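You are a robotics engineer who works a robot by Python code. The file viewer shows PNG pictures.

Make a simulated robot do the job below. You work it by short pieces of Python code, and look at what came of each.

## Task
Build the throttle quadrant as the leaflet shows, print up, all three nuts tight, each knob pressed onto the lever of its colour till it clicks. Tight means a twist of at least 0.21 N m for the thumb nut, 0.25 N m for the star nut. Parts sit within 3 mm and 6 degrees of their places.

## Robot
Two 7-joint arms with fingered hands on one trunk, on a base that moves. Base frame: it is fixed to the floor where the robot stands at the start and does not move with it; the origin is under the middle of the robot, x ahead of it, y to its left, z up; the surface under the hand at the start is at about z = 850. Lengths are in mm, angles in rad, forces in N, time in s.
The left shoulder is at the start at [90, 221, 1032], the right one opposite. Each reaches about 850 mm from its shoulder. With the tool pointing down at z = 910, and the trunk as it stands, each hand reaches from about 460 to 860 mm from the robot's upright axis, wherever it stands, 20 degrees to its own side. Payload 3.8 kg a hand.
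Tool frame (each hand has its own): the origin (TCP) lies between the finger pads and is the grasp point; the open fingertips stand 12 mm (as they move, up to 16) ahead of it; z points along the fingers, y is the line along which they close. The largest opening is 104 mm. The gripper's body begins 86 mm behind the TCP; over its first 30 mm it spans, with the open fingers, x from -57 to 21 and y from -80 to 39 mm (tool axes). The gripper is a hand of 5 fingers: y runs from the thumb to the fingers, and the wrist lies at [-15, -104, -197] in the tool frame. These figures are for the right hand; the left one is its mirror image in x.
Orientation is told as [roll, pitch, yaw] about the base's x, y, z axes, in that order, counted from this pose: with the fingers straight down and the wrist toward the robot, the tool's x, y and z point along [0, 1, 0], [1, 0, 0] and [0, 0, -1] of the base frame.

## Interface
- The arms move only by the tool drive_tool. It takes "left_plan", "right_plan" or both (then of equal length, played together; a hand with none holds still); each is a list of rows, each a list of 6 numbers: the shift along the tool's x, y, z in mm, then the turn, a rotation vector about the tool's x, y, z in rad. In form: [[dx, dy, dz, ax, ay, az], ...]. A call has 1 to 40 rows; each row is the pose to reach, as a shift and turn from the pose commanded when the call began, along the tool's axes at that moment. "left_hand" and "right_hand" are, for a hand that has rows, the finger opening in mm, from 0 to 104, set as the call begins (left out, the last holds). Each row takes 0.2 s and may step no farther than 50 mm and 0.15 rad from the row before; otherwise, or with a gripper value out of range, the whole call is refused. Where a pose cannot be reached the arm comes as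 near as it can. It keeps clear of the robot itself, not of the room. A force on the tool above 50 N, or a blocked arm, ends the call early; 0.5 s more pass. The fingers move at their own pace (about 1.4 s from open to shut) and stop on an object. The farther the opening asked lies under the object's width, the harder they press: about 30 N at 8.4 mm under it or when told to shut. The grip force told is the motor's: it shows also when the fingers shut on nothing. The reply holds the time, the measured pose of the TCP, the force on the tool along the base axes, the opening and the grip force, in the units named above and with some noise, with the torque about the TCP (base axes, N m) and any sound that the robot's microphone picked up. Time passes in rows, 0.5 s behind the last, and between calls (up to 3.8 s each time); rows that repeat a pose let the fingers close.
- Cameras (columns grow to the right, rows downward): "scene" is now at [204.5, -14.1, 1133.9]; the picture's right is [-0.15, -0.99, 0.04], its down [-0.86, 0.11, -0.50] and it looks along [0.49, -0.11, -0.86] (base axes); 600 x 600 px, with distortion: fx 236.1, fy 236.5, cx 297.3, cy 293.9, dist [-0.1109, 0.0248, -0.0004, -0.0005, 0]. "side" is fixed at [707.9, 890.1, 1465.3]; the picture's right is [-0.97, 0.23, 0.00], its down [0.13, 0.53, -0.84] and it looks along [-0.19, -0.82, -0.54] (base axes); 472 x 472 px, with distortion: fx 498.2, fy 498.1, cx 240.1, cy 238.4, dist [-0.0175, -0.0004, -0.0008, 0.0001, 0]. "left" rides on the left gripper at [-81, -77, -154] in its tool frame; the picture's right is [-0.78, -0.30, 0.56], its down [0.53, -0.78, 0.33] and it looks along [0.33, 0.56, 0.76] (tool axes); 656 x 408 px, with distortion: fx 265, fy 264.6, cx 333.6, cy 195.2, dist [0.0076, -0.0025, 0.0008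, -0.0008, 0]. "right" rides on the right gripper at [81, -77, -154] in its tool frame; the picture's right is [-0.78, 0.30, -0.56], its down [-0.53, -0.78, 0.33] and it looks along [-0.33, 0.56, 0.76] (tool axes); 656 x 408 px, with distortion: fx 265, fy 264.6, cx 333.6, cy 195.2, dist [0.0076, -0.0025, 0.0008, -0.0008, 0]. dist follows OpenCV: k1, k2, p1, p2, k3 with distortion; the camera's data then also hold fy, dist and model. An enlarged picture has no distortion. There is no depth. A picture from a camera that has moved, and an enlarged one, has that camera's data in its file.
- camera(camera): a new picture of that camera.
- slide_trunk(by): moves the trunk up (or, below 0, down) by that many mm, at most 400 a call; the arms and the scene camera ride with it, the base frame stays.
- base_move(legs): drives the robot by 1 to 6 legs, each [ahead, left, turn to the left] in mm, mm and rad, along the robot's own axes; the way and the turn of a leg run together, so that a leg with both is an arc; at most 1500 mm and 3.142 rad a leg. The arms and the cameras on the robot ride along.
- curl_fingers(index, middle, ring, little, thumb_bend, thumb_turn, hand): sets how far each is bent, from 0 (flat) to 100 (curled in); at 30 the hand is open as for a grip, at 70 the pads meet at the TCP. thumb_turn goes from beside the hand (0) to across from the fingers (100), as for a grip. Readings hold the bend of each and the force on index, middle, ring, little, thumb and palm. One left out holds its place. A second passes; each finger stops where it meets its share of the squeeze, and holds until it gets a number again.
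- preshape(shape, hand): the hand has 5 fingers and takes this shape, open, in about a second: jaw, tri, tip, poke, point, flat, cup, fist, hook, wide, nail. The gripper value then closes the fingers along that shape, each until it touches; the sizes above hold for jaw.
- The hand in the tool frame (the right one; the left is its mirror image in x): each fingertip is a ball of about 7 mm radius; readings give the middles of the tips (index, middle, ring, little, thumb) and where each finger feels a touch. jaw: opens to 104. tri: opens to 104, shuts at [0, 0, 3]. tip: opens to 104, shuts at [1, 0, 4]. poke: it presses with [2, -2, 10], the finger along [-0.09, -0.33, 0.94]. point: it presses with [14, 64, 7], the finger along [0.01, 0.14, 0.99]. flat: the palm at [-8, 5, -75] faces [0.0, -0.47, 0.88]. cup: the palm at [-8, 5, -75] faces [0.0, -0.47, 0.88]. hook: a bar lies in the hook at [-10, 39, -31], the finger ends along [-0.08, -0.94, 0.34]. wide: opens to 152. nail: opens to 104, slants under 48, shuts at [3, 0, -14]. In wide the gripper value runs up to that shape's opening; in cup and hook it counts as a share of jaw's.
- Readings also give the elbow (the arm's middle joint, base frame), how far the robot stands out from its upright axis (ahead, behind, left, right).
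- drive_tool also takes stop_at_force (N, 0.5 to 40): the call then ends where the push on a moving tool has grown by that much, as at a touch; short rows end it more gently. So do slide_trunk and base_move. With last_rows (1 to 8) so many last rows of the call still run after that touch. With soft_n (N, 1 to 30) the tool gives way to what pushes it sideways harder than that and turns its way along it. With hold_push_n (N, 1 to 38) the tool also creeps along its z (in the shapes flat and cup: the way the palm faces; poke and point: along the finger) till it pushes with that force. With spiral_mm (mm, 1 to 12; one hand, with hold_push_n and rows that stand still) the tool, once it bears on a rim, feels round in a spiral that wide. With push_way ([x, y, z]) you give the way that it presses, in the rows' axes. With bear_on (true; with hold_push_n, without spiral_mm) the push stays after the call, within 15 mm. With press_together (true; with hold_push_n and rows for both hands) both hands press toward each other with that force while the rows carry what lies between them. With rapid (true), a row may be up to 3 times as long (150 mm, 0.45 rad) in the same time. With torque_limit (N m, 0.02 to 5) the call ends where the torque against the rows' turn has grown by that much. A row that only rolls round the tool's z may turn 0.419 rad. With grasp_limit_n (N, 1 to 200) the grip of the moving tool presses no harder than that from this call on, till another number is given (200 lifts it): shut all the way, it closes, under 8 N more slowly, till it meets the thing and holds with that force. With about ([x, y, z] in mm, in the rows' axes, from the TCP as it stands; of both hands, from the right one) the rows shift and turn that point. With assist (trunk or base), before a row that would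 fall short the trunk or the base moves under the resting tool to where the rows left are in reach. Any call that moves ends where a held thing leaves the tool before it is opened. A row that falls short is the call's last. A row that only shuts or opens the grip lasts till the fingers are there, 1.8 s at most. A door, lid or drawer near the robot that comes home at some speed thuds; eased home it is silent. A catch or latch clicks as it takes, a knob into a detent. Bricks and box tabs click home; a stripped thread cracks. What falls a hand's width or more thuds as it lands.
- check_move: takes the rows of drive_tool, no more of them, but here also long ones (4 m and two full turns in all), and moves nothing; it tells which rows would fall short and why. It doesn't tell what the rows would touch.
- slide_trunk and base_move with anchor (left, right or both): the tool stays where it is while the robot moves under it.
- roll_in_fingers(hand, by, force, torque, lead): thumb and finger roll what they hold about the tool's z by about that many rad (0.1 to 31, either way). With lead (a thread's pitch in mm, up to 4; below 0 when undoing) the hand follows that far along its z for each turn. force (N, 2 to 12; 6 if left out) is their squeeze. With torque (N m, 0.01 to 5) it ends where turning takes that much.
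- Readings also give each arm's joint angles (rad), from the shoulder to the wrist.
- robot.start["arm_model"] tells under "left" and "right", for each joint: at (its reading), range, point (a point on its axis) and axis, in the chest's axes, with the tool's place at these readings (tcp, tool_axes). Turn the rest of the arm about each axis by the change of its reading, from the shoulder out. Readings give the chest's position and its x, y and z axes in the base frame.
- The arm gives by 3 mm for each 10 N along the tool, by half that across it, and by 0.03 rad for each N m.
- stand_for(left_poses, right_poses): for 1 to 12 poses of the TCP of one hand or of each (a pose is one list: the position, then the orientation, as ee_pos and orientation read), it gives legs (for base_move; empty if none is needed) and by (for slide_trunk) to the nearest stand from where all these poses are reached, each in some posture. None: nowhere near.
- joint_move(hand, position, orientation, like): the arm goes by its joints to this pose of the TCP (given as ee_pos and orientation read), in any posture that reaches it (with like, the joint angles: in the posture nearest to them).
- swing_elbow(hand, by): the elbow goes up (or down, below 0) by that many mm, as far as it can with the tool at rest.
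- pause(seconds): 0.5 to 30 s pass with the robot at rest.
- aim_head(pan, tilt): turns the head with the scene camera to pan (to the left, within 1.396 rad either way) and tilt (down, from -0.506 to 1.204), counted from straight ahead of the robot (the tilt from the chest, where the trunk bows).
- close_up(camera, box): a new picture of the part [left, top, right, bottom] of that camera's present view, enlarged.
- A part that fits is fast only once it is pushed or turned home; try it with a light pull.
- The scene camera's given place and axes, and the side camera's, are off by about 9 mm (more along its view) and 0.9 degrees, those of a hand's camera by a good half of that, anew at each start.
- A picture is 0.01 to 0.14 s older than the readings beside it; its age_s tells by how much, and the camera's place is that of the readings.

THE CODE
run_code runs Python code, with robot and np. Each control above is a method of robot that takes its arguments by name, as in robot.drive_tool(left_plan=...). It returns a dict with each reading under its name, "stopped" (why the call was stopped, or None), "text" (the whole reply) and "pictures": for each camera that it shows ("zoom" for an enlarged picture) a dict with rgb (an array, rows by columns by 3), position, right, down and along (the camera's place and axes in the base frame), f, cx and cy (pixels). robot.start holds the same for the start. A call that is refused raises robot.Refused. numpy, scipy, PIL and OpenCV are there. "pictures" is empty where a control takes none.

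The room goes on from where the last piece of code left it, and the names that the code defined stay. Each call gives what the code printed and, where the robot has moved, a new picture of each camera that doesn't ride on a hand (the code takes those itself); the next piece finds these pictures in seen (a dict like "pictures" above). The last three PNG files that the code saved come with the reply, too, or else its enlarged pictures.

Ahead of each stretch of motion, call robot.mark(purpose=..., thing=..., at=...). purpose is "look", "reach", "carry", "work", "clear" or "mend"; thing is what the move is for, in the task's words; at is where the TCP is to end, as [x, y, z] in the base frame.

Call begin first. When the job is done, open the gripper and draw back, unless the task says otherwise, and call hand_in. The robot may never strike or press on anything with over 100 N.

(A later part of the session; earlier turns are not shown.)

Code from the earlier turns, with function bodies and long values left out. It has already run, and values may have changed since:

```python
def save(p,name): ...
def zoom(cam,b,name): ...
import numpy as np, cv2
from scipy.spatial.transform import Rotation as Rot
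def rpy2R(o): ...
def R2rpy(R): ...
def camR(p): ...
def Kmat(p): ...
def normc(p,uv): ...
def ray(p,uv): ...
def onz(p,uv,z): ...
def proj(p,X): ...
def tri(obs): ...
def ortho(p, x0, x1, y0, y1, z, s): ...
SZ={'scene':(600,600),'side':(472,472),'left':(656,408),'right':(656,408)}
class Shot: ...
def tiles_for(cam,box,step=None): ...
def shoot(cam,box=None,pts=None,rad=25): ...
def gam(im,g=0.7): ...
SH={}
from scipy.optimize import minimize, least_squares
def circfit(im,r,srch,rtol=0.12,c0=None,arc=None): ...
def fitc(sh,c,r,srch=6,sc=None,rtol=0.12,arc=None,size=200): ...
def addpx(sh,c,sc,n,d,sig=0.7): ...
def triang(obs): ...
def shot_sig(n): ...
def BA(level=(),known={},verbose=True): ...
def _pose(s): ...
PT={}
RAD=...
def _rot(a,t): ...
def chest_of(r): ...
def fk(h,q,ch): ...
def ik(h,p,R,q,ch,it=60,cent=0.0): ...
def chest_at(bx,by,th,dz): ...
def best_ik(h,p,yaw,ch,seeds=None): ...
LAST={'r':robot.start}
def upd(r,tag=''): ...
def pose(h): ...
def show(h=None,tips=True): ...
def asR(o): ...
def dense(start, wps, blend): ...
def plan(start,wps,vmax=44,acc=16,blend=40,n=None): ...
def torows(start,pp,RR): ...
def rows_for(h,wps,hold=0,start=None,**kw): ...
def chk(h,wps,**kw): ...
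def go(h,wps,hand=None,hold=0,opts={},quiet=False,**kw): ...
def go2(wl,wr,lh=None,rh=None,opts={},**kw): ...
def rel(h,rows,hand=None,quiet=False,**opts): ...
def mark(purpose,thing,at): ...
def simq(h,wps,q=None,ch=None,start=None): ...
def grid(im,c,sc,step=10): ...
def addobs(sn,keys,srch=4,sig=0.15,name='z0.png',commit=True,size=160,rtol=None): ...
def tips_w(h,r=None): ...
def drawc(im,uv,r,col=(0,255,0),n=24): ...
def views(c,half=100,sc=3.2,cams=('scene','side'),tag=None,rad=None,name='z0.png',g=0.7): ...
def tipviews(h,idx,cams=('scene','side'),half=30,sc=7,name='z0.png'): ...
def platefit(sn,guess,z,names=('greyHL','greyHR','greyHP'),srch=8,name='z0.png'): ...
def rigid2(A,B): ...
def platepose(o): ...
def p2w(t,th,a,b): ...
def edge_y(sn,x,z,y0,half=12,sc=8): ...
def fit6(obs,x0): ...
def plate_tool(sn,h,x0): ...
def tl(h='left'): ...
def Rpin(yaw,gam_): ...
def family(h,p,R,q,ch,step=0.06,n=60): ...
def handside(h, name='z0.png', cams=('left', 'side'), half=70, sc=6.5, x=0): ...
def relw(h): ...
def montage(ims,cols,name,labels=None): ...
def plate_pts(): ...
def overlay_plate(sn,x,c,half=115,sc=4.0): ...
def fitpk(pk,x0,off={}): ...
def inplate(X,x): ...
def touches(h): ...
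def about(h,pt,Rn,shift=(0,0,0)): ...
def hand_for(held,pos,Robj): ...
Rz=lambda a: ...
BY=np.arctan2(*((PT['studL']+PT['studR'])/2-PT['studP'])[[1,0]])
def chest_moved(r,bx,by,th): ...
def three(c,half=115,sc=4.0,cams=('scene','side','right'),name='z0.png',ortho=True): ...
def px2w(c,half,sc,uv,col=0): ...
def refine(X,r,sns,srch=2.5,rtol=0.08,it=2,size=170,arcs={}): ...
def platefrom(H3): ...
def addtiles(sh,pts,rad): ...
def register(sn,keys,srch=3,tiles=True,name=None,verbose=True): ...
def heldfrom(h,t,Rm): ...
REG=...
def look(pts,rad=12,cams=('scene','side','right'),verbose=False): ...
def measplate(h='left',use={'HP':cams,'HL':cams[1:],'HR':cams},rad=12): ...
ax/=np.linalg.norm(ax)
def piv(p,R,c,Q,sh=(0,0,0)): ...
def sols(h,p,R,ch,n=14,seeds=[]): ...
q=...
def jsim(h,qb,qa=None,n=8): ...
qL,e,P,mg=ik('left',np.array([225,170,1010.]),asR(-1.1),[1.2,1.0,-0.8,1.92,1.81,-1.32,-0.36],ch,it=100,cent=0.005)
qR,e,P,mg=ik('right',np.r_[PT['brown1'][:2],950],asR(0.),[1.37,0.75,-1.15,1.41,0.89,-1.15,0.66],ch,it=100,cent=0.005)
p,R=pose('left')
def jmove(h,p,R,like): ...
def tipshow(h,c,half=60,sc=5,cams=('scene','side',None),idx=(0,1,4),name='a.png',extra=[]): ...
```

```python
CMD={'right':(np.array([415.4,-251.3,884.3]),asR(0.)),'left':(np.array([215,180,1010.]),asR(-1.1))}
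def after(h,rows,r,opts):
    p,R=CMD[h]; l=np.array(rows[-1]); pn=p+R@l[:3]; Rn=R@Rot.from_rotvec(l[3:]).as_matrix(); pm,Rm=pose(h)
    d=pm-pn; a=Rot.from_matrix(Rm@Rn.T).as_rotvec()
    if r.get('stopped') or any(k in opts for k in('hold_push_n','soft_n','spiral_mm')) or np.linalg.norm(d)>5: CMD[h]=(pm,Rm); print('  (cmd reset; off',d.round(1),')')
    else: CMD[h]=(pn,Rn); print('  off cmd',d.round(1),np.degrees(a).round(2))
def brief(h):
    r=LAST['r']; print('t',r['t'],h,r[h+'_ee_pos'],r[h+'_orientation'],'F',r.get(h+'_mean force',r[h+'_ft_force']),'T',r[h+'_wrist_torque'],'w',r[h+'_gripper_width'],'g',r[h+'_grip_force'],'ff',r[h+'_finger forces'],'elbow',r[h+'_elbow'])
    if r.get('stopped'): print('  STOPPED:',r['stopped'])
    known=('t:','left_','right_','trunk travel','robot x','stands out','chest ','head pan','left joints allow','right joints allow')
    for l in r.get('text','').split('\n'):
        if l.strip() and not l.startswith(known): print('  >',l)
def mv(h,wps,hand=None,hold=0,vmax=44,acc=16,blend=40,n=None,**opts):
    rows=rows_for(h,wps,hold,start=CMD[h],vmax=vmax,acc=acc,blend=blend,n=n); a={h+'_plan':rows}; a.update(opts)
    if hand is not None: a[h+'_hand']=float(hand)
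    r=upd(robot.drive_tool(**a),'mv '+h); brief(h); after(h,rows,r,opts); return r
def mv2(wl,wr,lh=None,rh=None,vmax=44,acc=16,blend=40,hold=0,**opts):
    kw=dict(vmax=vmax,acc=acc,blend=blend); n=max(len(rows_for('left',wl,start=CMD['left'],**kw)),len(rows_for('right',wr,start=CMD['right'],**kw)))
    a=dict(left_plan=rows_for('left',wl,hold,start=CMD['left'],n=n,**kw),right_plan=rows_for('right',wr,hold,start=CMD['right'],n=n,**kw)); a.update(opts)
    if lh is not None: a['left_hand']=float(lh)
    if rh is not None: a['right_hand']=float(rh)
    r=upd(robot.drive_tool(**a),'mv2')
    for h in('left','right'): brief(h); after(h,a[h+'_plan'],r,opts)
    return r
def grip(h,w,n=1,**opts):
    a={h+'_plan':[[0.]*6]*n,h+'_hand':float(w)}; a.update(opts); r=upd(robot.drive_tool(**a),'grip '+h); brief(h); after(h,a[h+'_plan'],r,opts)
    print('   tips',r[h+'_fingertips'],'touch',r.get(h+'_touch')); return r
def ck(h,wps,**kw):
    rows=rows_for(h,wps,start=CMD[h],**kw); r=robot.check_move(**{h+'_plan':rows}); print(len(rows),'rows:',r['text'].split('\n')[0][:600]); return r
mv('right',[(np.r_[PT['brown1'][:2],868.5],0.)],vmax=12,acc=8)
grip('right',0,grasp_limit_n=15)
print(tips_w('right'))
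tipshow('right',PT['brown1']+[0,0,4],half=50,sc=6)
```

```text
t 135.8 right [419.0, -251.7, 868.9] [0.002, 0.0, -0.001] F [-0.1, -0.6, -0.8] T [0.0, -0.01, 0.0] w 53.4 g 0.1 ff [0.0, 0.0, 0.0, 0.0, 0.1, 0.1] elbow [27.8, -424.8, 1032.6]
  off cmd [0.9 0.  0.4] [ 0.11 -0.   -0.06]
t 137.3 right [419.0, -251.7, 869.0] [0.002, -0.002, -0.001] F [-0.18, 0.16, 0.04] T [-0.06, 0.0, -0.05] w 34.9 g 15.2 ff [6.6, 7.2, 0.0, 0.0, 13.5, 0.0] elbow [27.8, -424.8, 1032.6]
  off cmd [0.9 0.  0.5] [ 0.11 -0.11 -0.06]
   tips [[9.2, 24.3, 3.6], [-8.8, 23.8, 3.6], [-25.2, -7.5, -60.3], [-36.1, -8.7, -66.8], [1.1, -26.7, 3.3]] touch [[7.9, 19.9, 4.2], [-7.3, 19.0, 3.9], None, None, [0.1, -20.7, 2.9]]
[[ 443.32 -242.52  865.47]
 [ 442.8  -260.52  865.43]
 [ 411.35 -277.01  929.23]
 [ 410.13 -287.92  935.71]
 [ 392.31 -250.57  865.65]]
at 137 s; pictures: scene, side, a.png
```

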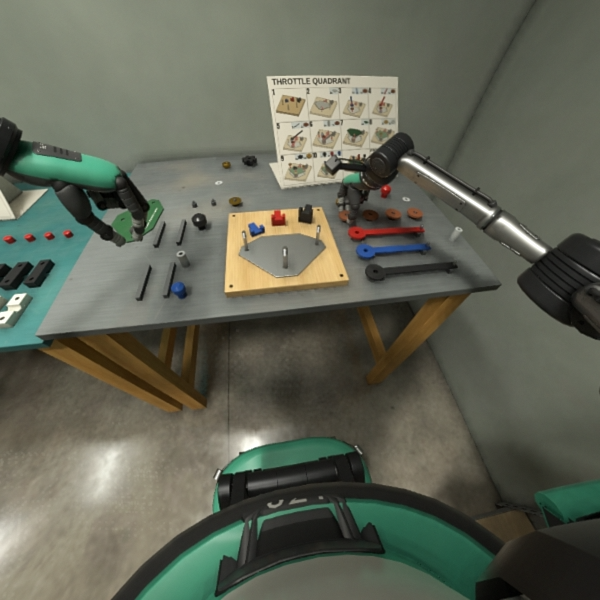

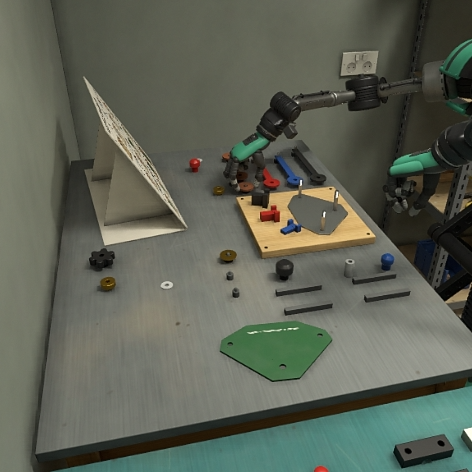

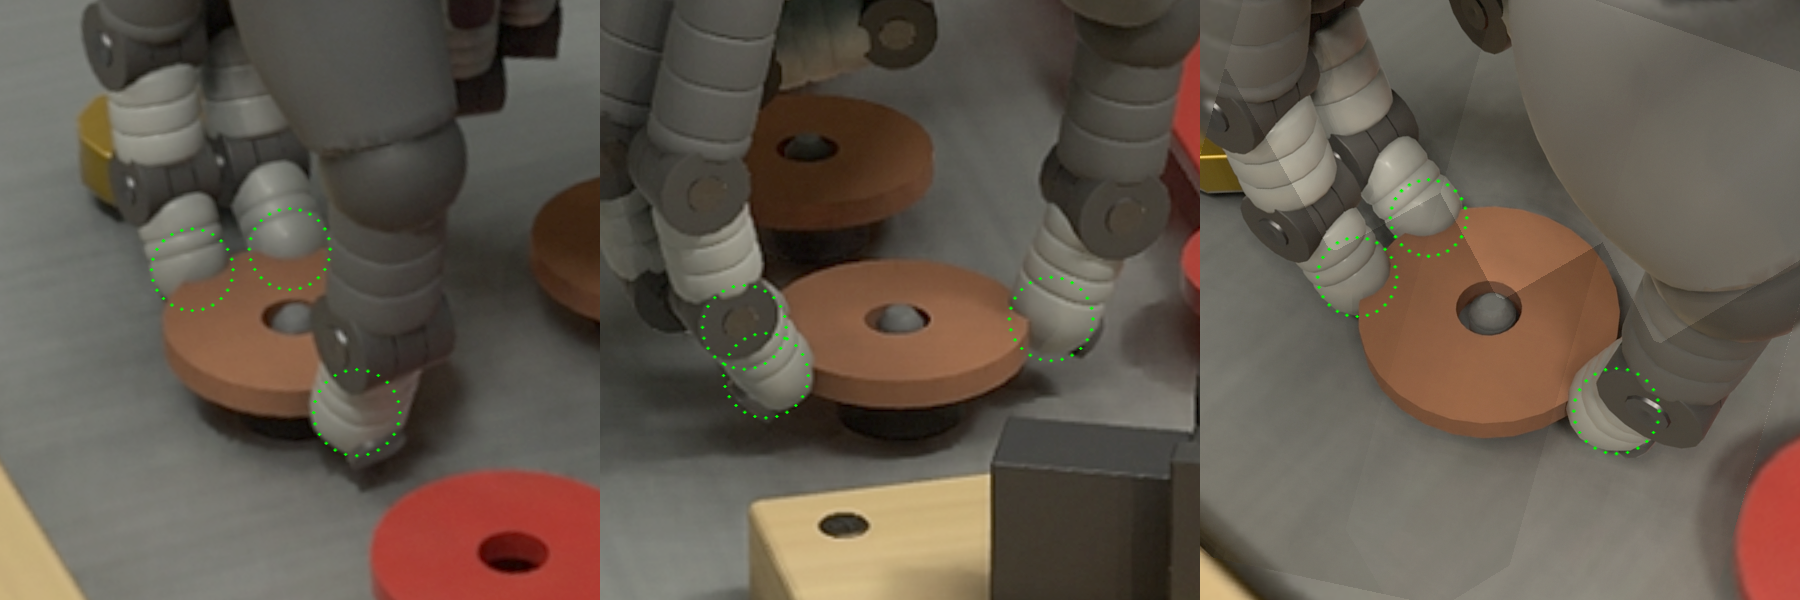

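```python
sp=PT['studP']
mark('carry','brown washer',[sp[0],sp[1],881])
p,R=CMD['right']
mv('right',[(p+[0,0,30],R),([385,-215,958],0.1),([sp[0]+8,sp[1]-8,958],0.48),([sp[0]+0.3,sp[1],938.5],0.5)],blend=30)
REG['left']=['FL','FR','NL','NR','brass','studL']
REG['right']=['FL','FR','NL','NR','brass','studL','studR']
REG['scene']=['FL','FR','NL','NR','brass','studL','studR','brown4','redhub','blackhub','washL']
def measdisc(h,r,off=(0,0,1.2),cams=('scene','side','left'),srch=4,target=None,rtol=0.04,arcs={},rad=None):
    p,R=pose(h); X=p+R@np.array(off,float); look([X],rad or max(r+8,30),cams)
    X,e,ims,ob=refine(X,r,['t'+c for c in cams],srch=srch,rtol=rtol,size=300,arcs=arcs)
    print('disc',X,'res',e,'in tool',R.T@(X-p),'' if target is None else ('off',(X-target).round(2)))
    v=[gam(SH['t'+c].facing(X,37.5,4)[0]) for c in cams]
    montage(ims+v,len(cams),'a.png'); return X
X=measdisc('right',5.5,target=sp,cams=('scene','side','left','right'))
```

```text
t 139.8 right [243.4, -65.2, 940.2] [0.0, 0.006, 0.501] F [0.3, 0.4, 0.5] T [0.02, 0.01, 0.01] w 34.3 g 15.2 ff [6.7, 7.1, 0.0, 0.0, 13.4, 0.0] elbow [36.9, -417.9, 1041.7]
  off cmd [-1.2  0.6  1.7] [-0.16  0.3   0.06]
disc [243.01 -65.37 938.82] res [0.16 0.35 0.15 0.21] in tool [ 0.04 -0.42  1.38] ('off', array([-1.33,  0.41, 10.76]))
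at 140 s; pictures: scene, side, a.png
```

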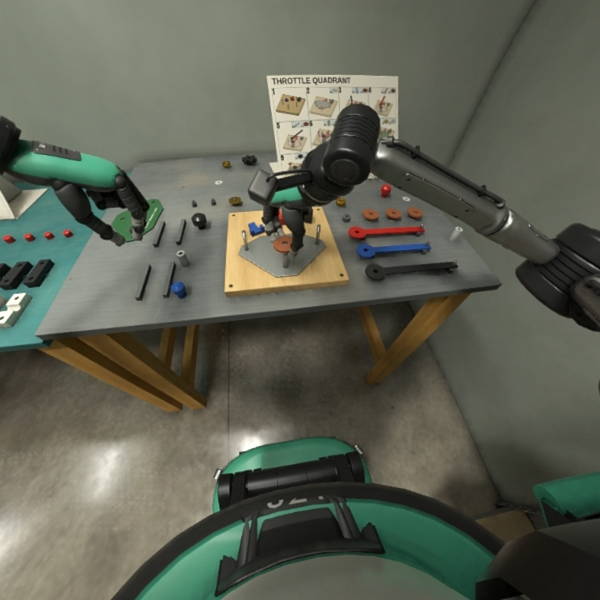

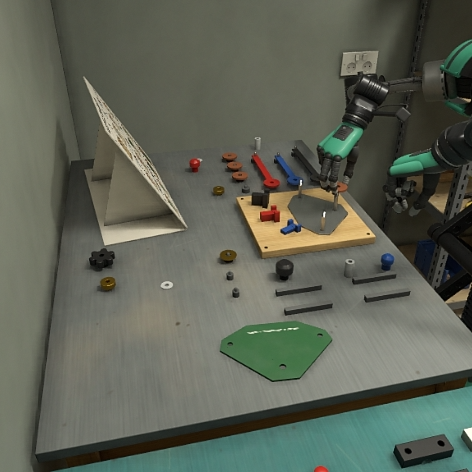

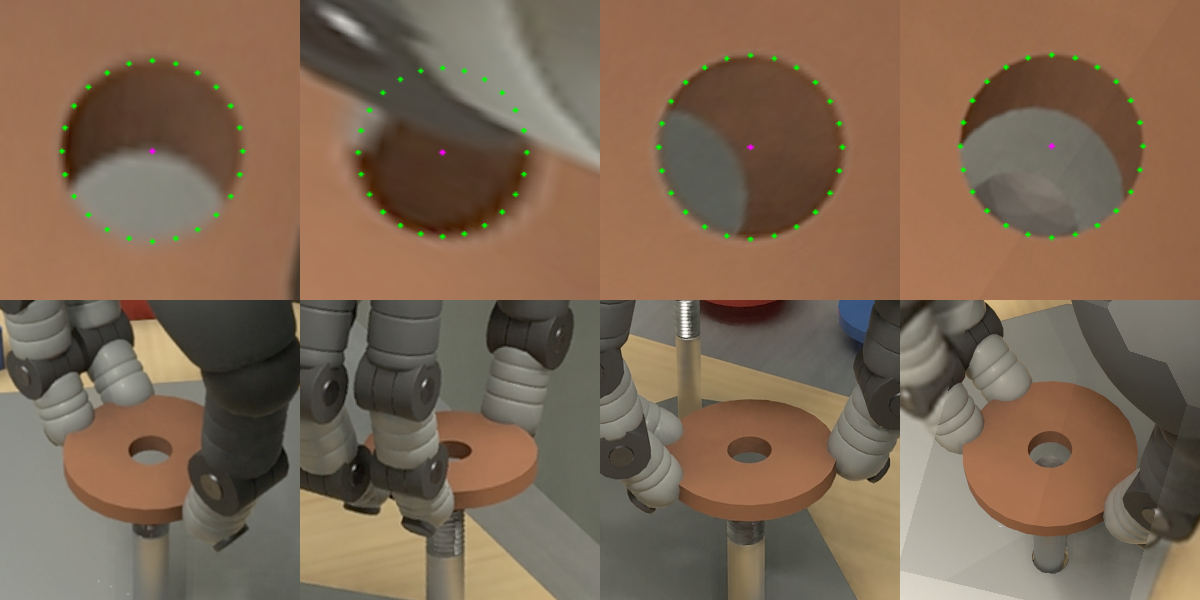

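```python
p,R=CMD['right']
d=np.r_[-(X-sp)[:2]*0.6,0]
mv('right',[(p+d+[0,0,-3],R,0.5),(np.r_[(p+d)[:2],926],R,0.5),(np.r_[(p+d)[:2],887],R)],vmax=5,acc=3,blend=1,stop_at_force=4)
p,R=pose('right')
views(np.r_[sp[:2],p[2]],45,6,cams=('scene','side','left'))
```

```text
t 143.2 right [244.5, -67.0, 887.1] [0.0, 0.004, 0.502] F [0.0, -0.2, -1.2] T [-0.01, 0.04, -0.01] w 34.7 g 14.5 ff [7.5, 7.3, 0.1, 0.0, 13.9, 0.0] elbow [24.2, -423.4, 1020.4]
  off cmd [-0.9 -1.   0.1] [-0.11  0.2   0.11]
at 143 s; pictures: scene, side, z0.png
```

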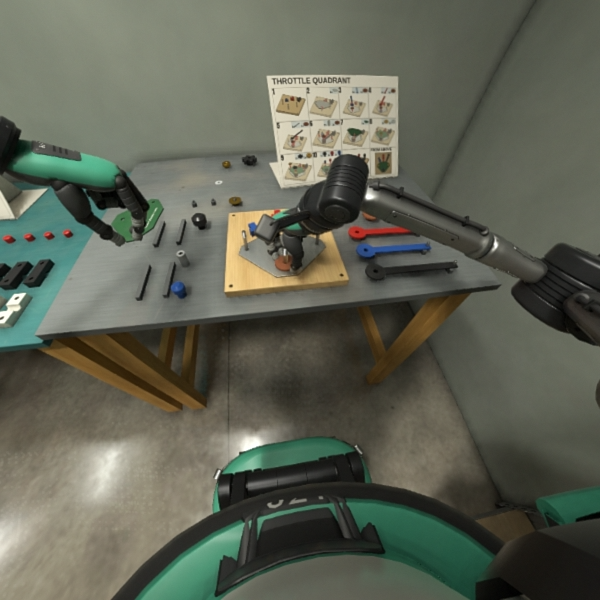

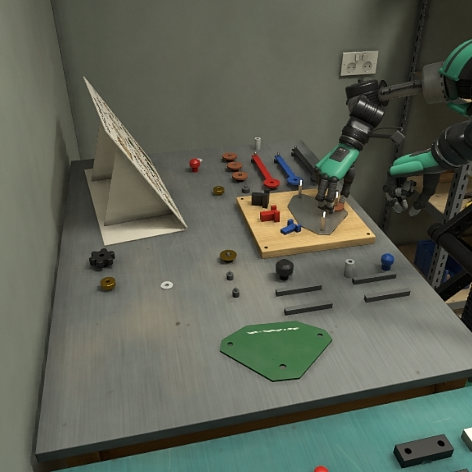

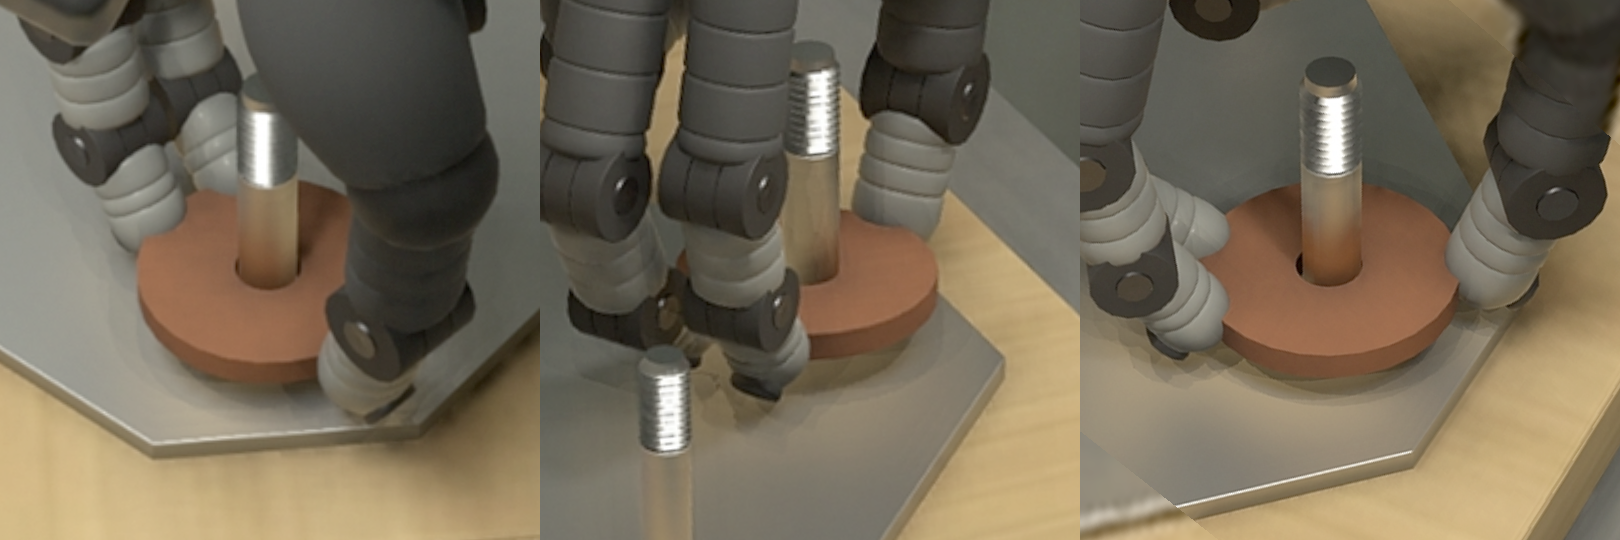

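```python
c=np.array([279,-350,868.])
ims=[grid(gam(SH[s].ortho(c,130,3.4)).copy(),c,3.4) for s in ['right4','scene3']]
montage(ims,2,'a.png')
ims=[]
for cc in ([277,-410,872],[344,-432,872],[212,-452,872]):
    for s in ['right4','scene4','right0','side0']:
        ims.append(gam(SH[s].facing(np.array(cc,float),28,7)[0]))
montage(ims,4,'b.png')
```

```text
at 143 s; pictures: a.png, b.png
```

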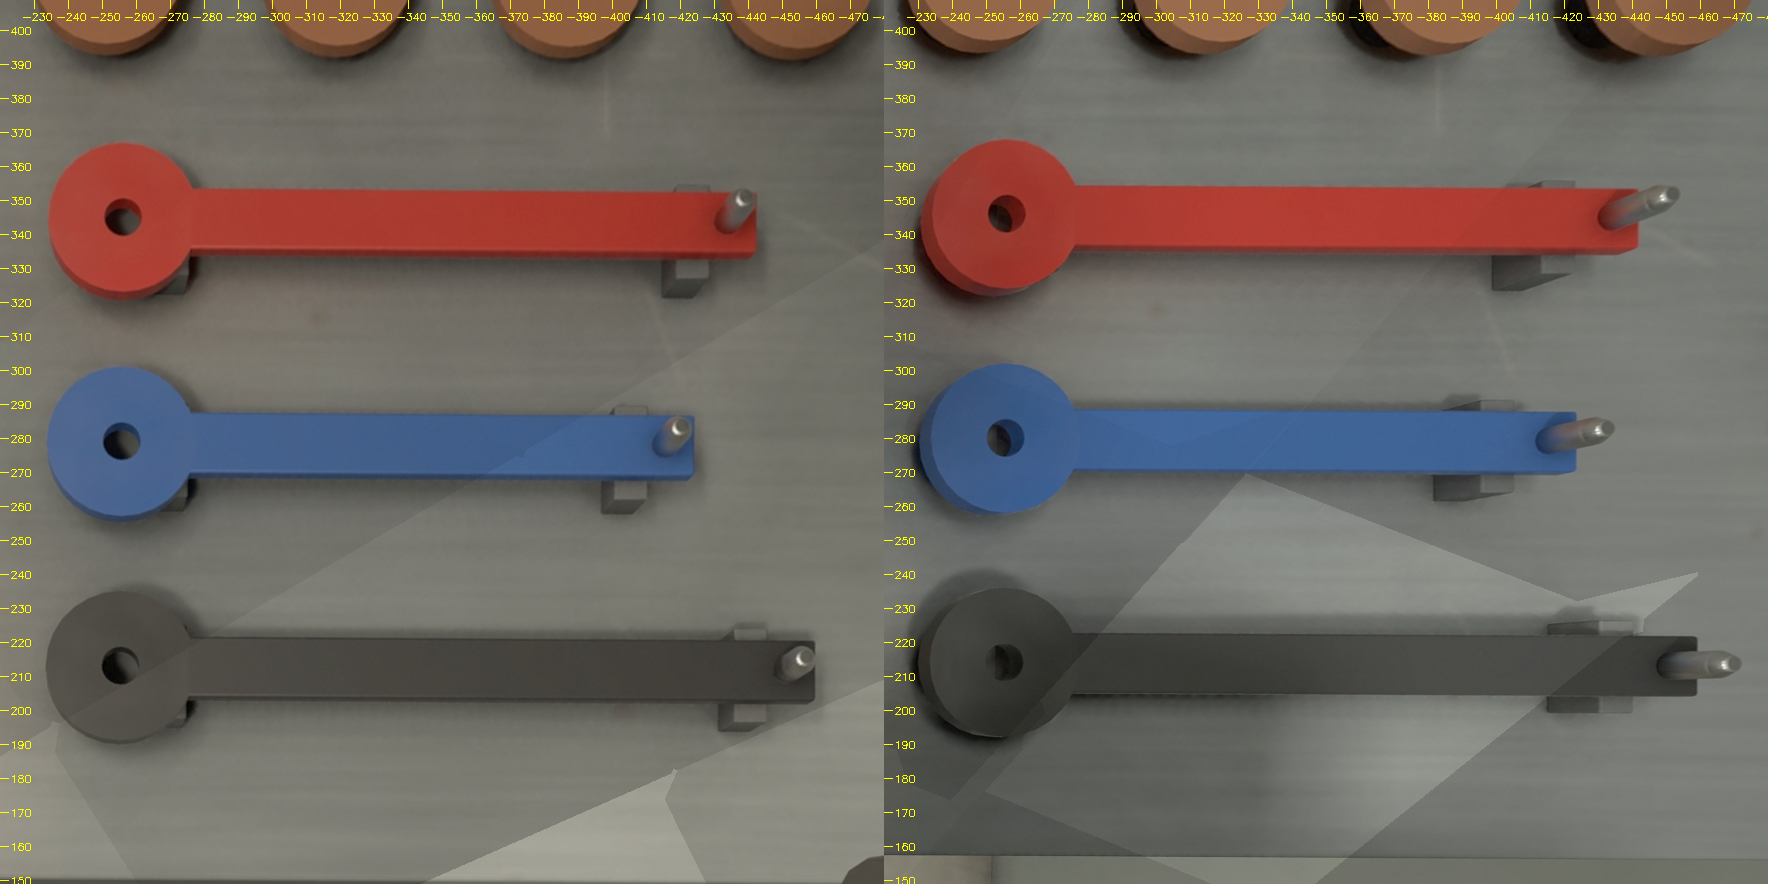

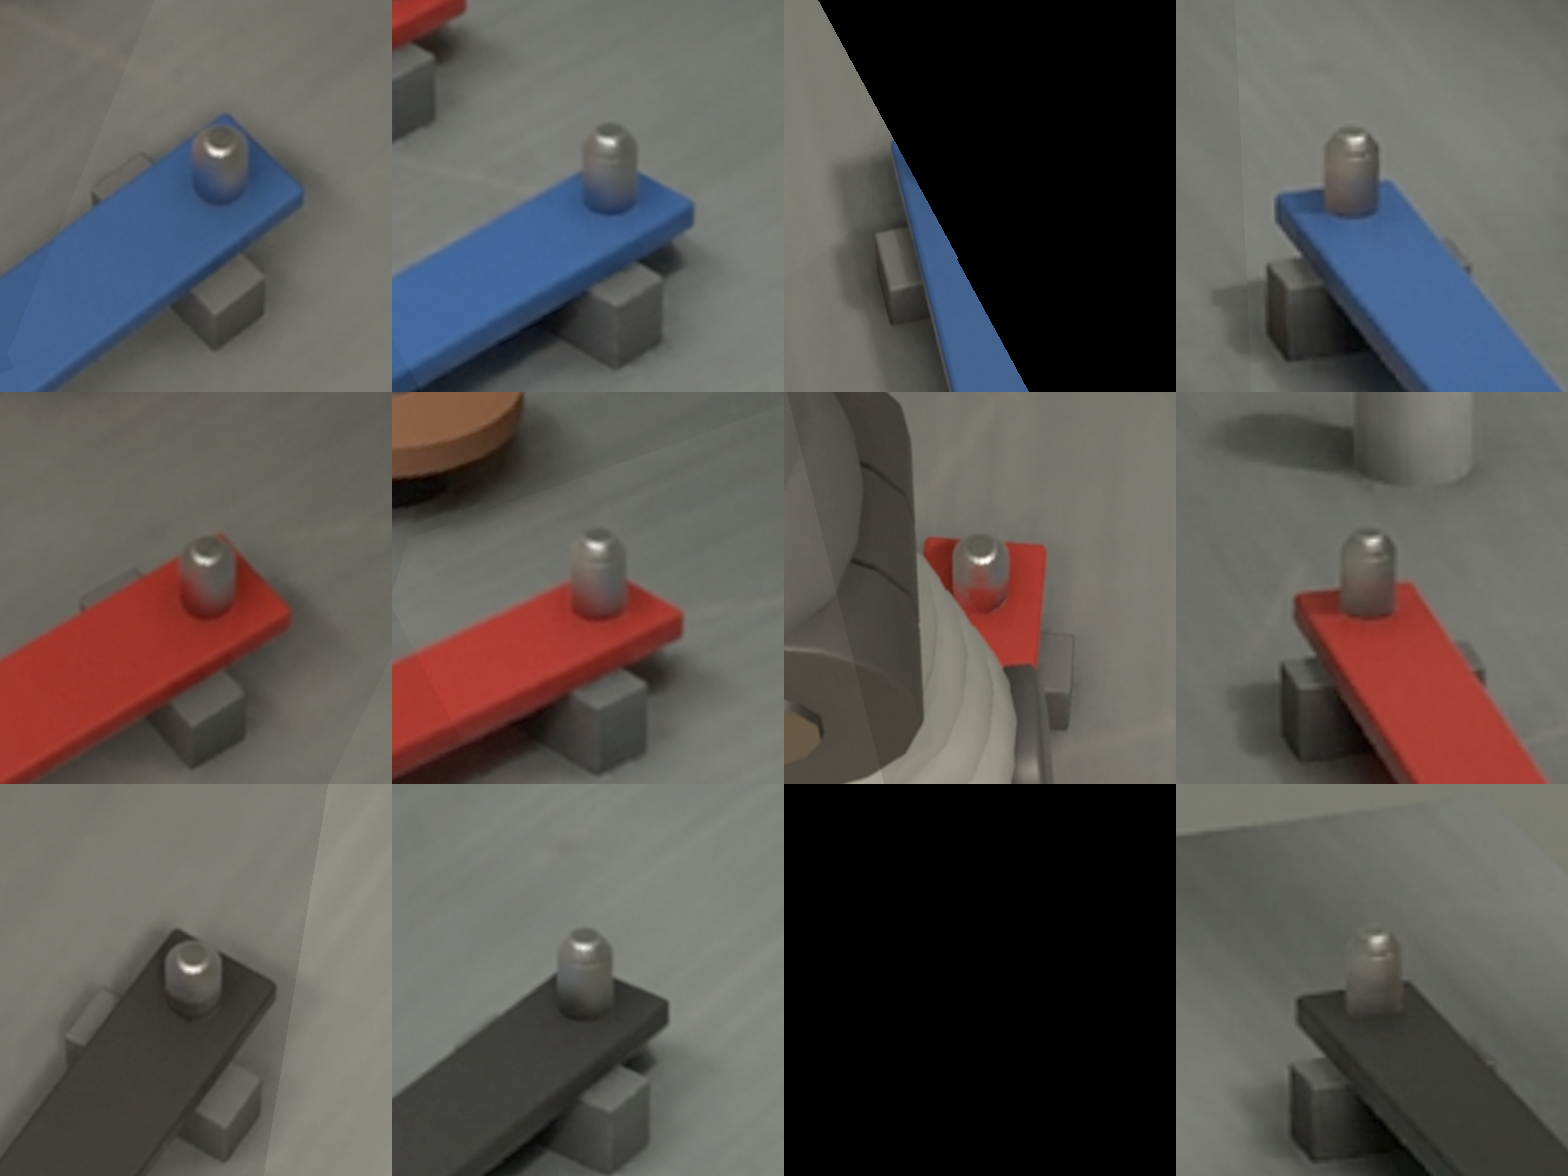

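```python
SH['left5']=shoot('left',pts=[[372,-10,880],[400,-66,890],[405,-138,900]],rad=40); register('left5',REG['left'])
ims=[]
LEV={'blue':dict(L=160,ang=24,z=880.1),'red':dict(L=178,ang=0,z=890.1),'black':dict(L=196,ang=-24,z=900.1)}
def rotortho(sh,o,ang,a0,a1,b,z,sc):
    A=a1-(np.arange(int((a1-a0)*sc))+.5)/sc; B=b-(np.arange(int(2*b*sc))+.5)/sc
    Bm,Am=np.meshgrid(B,A); c,s=np.cos(ang),np.sin(ang)
    P=np.stack([o[0]+Am*c-Bm*s,o[1]+Am*s+Bm*c,np.full(Am.shape,z)],-1); im=gam(sh.sample(sh.xn(P))).copy()
    for bb in(-9,0,9):
        u=int(round((b-bb)*sc-.5))
        for v in range(0,im.shape[0],12): cv2.line(im,(u,v),(u,v+3),(0,255,0),1)
    for a in range(int(np.ceil(a0/10))*10,int(a1),10):
        v=int((a1-a)*sc); cv2.line(im,(0,v),(8,v),(255,255,0),1); cv2.putText(im,str(a),(10,v+4),0,0.35,(255,255,0),1)
    return im
for k,l in LEV.items():
    for s in ['right4','scene0','left5','scene4']:
        ims.append(rotortho(SH[s],sp,np.radians(l['ang'])+BY,l['L']-48,l['L']+14,28,l['z'],7))
montage(ims,4,'a.png')
```

```text
left5 err [ 6.33 -1.43 -2.65] [-0.06 -0.67 -0.  ] {'FL': (1.9, 2.1), 'FR': (2.2, 4.3), 'NL': (2.9, 0.2), 'NR': (3.5, 1.5), 'brass': (1.7, 0.1), 'studL': (2.9, 0.5)}
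at 143 s; pictures: a.png
```

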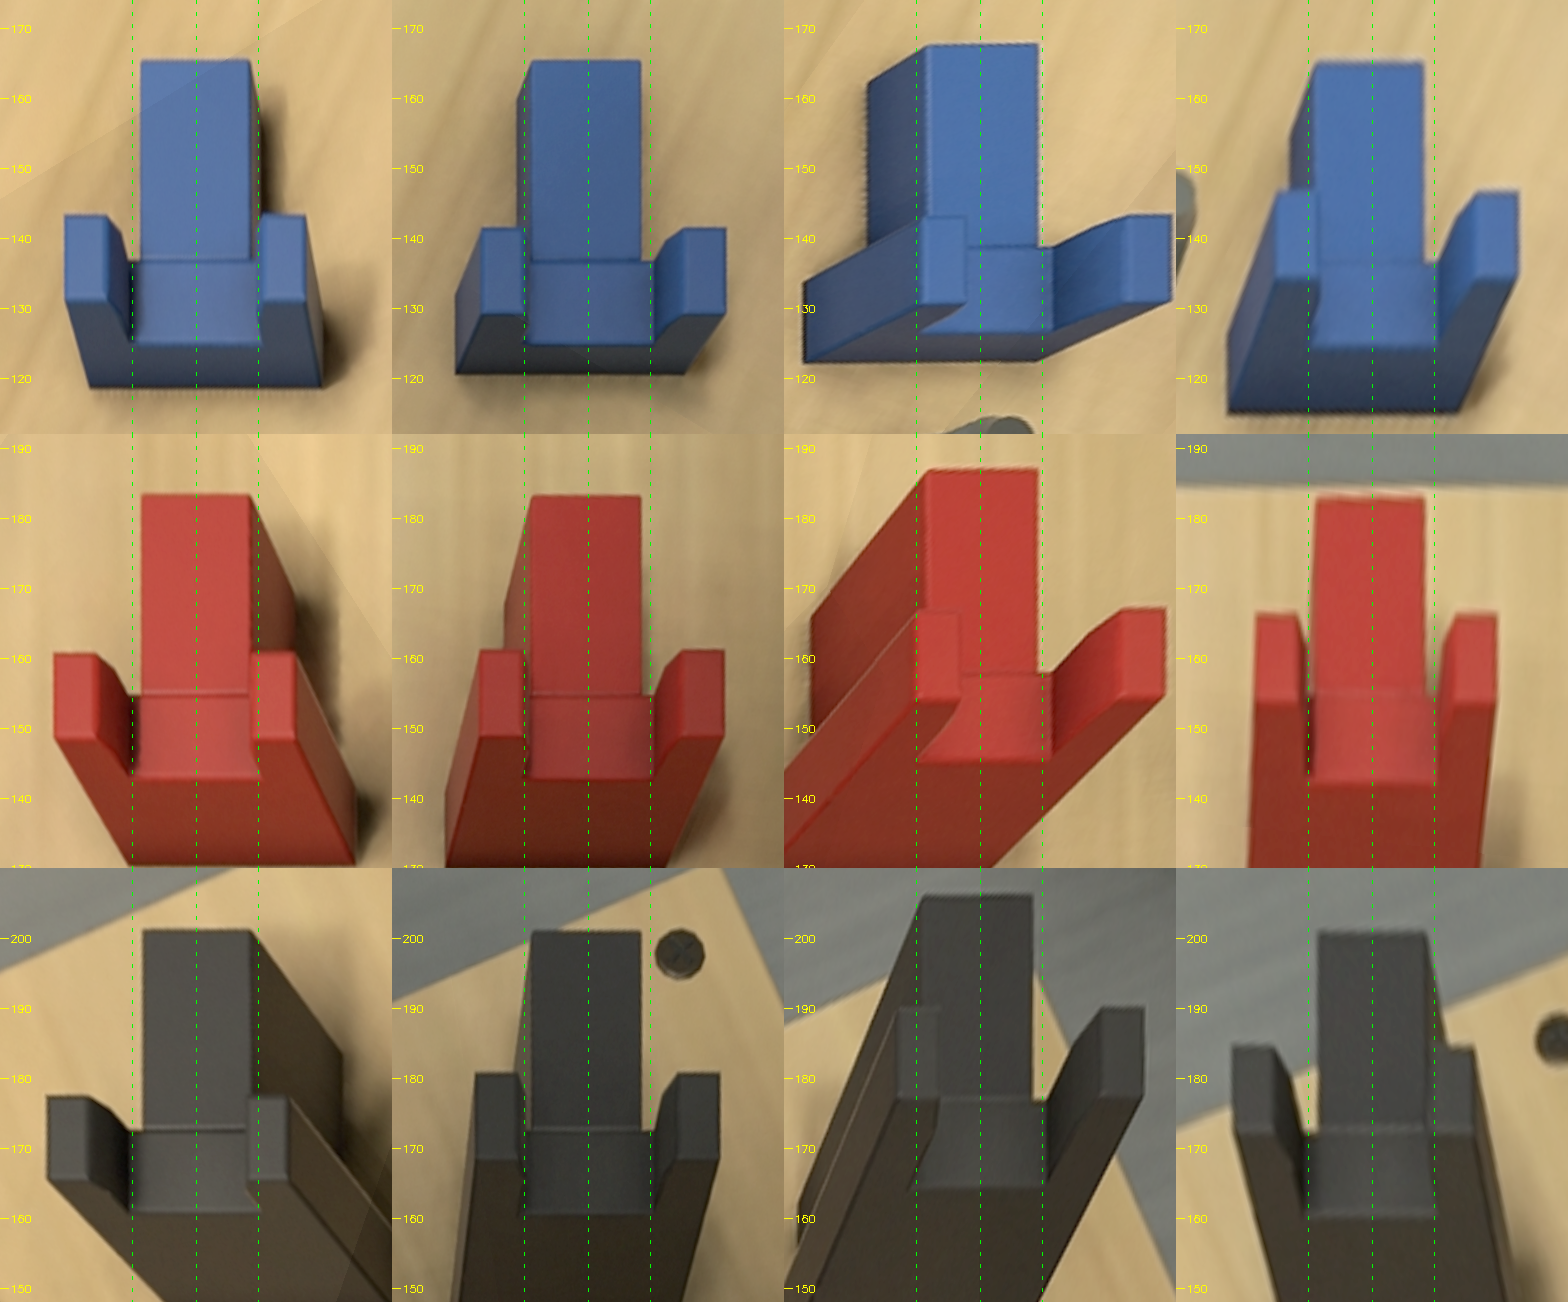

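```python
def register(sn,keys,srch=6,tiles=True,name=None,verbose=True):
    sh=SH[sn]; sh.err=np.zeros(6); ks=[]
    for k in keys:
        o,R=sh.pose(); c=(PT[k]-o)@R
        if c[2]<5: continue
        uv=proj(sh.base,np.array(sh.base['position'])+camR(sh.base)@c); W,H=SZ[sh.cam]
        if not(8<uv[0]<W-8 and 8<uv[1]<H-8): continue
        if tiles: addtiles(sh,[PT[k]],RAD[k]+7)
        ks.append(k)
    if len(ks)<2: print(sn,'not registered'); return []
    Xs=np.array([PT[k] for k in ks]); sg=np.r_[[1.0]*3,[0.0025]*3]; e=np.zeros(6)
    if sh.cam=='scene': srch=3
    for ps,(sr,fs) in enumerate([(srch,8.),(1.5,2.)]):
        sh.err=e; xs=[];ims=[]
        for k in ks:
            X,r_,xn,v=fitc(sh,PT[k],RAD[k],srch=sr,rtol=0.04 if RAD[k]<11 else 0.012,size=120); xs.append(xn); ims.append(v)
        xs=np.array(xs)
        def rs(e):
            sh.err=e; o,R=sh.pose(); c=(Xs-o)@R; return (c[:,:2]/c[:,2:3]-xs)*c[:,2:3]
        e=least_squares(lambda e:np.r_[np.sign(q:=rs(e).ravel()/0.15)*fs*np.sqrt(np.log1p((q/fs)**2)),e/sg],e,x_scale=sg).x
    r0=rs(np.zeros(6)); r1=rs(e); n1=np.linalg.norm(r1,axis=1)
    sh.reg={k:x for k,x,n in zip(ks,xs,n1) if n<0.35}
    if verbose or len(sh.reg)<3: print(sn,'err',np.round(e[:3],2),np.round(np.degrees(e[3:]),2),{k:(round(float(np.linalg.norm(a)),1),round(float(b),1)) for k,a,b in zip(ks,r0,n1)})
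    if name: montage(ims,min(10,len(ims)),name,ks)
    return ims
_=register('left5',REG['left'],tiles=False,name='b.png')
LY=-np.pi/2+BY
def leverpt(k,a): return PT[k+'hub']+a*np.array([np.cos(LY),np.sin(LY),0])
p,R=CMD['right']; g=leverpt('blue',50); g[2]=868.6
mark('clear','brown washer',[p[0],p[1],950])
grip('right',48)
mark('reach','blue lever',g)
mv('right',[(np.r_[p[:2],955],R),(np.r_[g[0]-10,g[1]+30,950],0.05),(g+[0,0,30],BY),(g,BY,0.35)],blend=22)
tipshow('right',g,half=60,sc=5)
views(np.r_[sp[:2],885],40,6,cams=('scene','side','left'))
```

```text
left5 err [ 1.99 -0.04 -2.56] [ 0.16 -0.26  0.51] {'FL': (4.0, 1.6), 'FR': (4.5, 2.1), 'NL': (2.9, 1.5), 'NR': (3.6, 0.2), 'brass': (4.6, 2.1), 'studL': (3.0, 1.5)}
t 144.7 right [244.4, -67.0, 887.2] [0.0, 0.004, 0.502] F [0.1, 0.04, 0.01] T [0.03, 0.04, 0.01] w 47.7 g 0.0 ff [0.0, 0.0, 0.1, 0.0, 0.0, 0.1] elbow [24.2, -423.4, 1020.4]
  off cmd [-1.  -1.   0.2] [-0.11  0.2   0.11]
   tips [[9.1, 31.2, 3.9], [-9.1, 31.0, 4.0], [-25.1, -5.2, -57.0], [-36.4, -8.8, -64.5], [0.4, -32.5, 2.9]] touch None
t 147.5 right [277.4, -305.1, 868.3] [0.004, 0.004, -0.001] F [1.1, -0.3, -0.9] T [0.0, 0.03, -0.05] w 48.0 g 0.1 ff [0.0, 0.0, 0.1, 0.0, 0.0, 0.0] elbow [-90.0, -519.4, 1062.5]
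  off cmd [-1.5  0.7 -0.3] [0.23 0.23 0.31]
at 148 s; pictures: scene, side, b.png, a.png, z0.png
```

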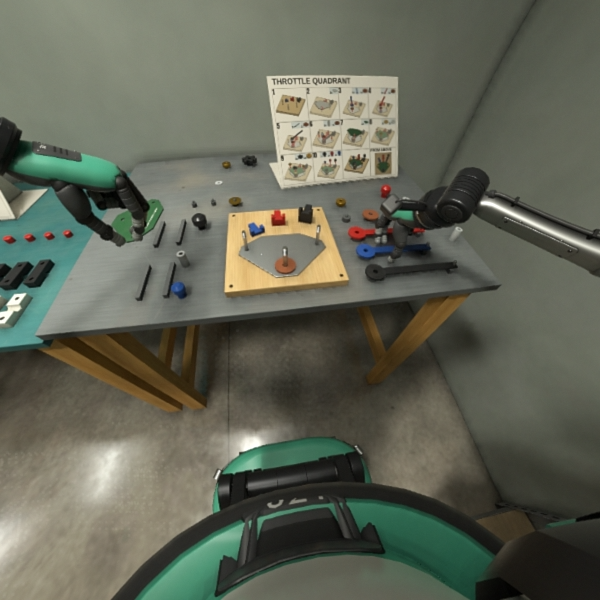

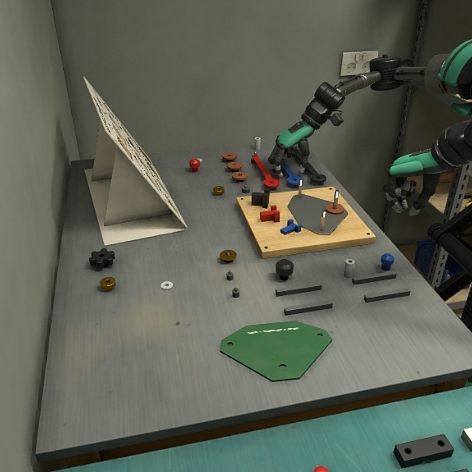

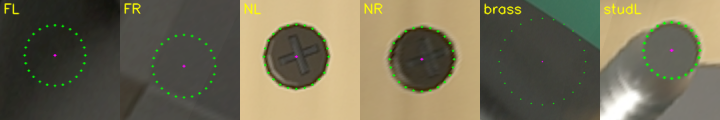

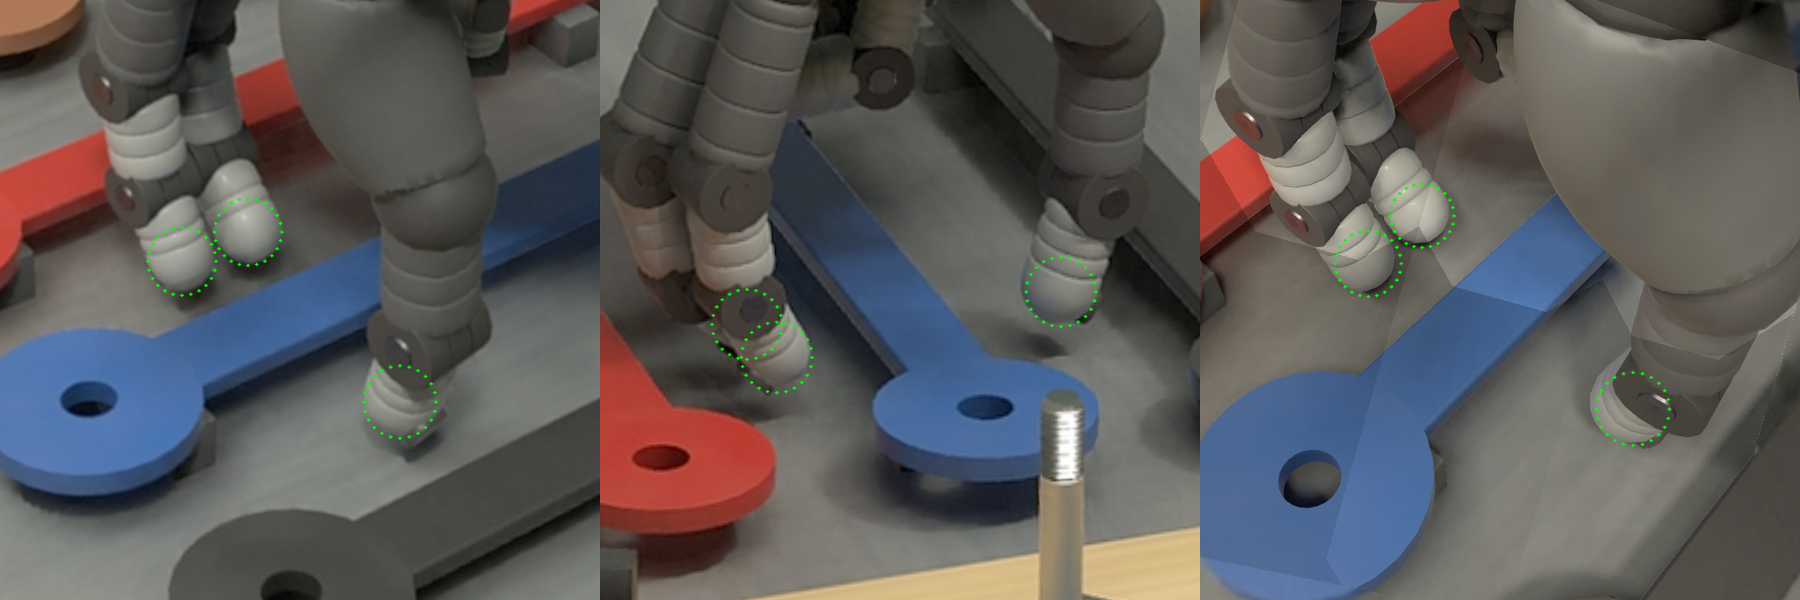

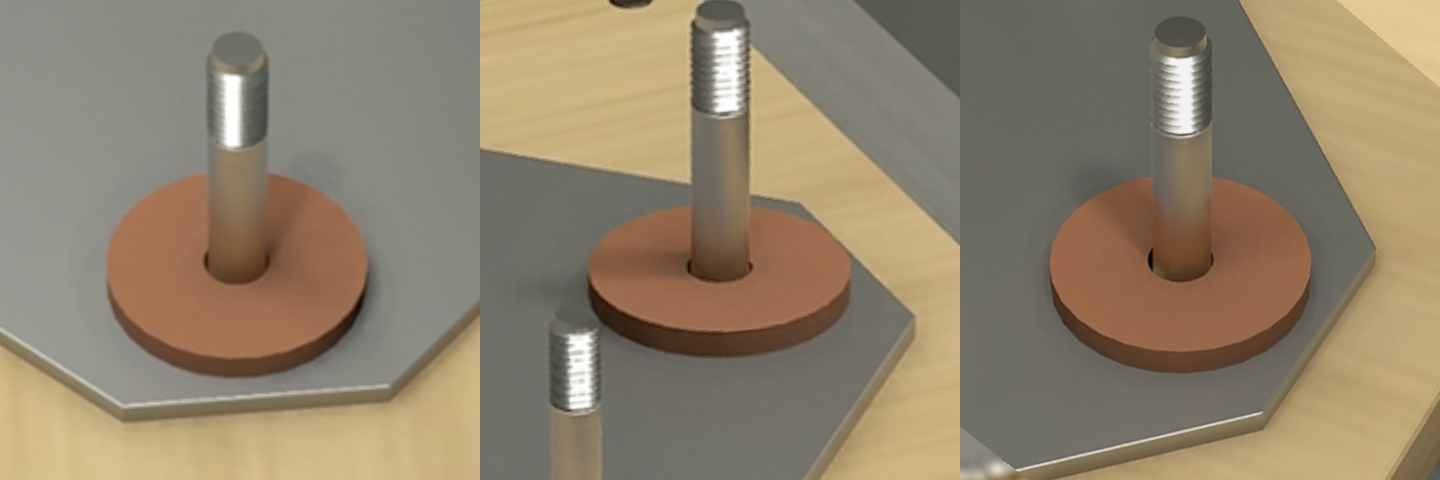

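```python
REG['left']=['NL','NR','studL','studR','blackhub']
grip('right',0,grasp_limit_n=22)
print(tips_w('right'))
tipshow('right',g,half=60,sc=5)
def leverpose(k,a,ztcp):
    an=np.radians(LEV[k]['ang'])+BY; return np.r_[sp[:2]+a*np.array([np.cos(an),np.sin(an)]),ztcp],asR(an+np.pi/2)
ph,Rh=leverpose('blue',49.3,938)
wps=[(g+[0,0,35],BY),([285,-250,962],0.45),(ph+[0,-10,24],1.95),(ph,Rh,0.6)]
ck('right',wps,blend=30)
o=simq('right',wps); print(max(x[0] for x in o),min(x[1] for x in o),o[-1][2],o[-1][3])
```

```text
t 149.2 right [277.5, -305.0, 868.8] [0.004, 0.004, -0.001] F [-0.03, -0.15, -0.17] T [-0.02, 0.0, 0.0] w 17.5 g 1.3 ff [0.6, 0.1, 0.0, 0.0, 0.8, 0.1] elbow [-90.0, -519.4, 1062.5]
  off cmd [-1.4  0.8  0.2] [0.23 0.23 0.31]
   tips [[8.2, 11.9, 3.9], [-8.6, 12.3, 4.2], [-24.7, -7.3, -56.7], [-36.6, -8.8, -62.2], [0.3, -19.3, 2.5]] touch [[9.4, 5.9, 3.8], None, None, None, [0.3, -12.2, 2.2]]
[[ 289.39 -296.8   864.89]
 [ 289.77 -313.6   864.52]
 [ 270.4  -329.92  925.43]
 [ 268.91 -341.84  930.89]
 [ 258.19 -304.67  866.38]]
19 rows: every row is in reach
0.00440073103599921 0.43367169947614004 [  84.79 -329.25 1078.27] [ 1.57  0.37 -1.21  1.15  1.9  -1.55 -1.2 ]
at 149 s; pictures: scene, side, a.png
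```

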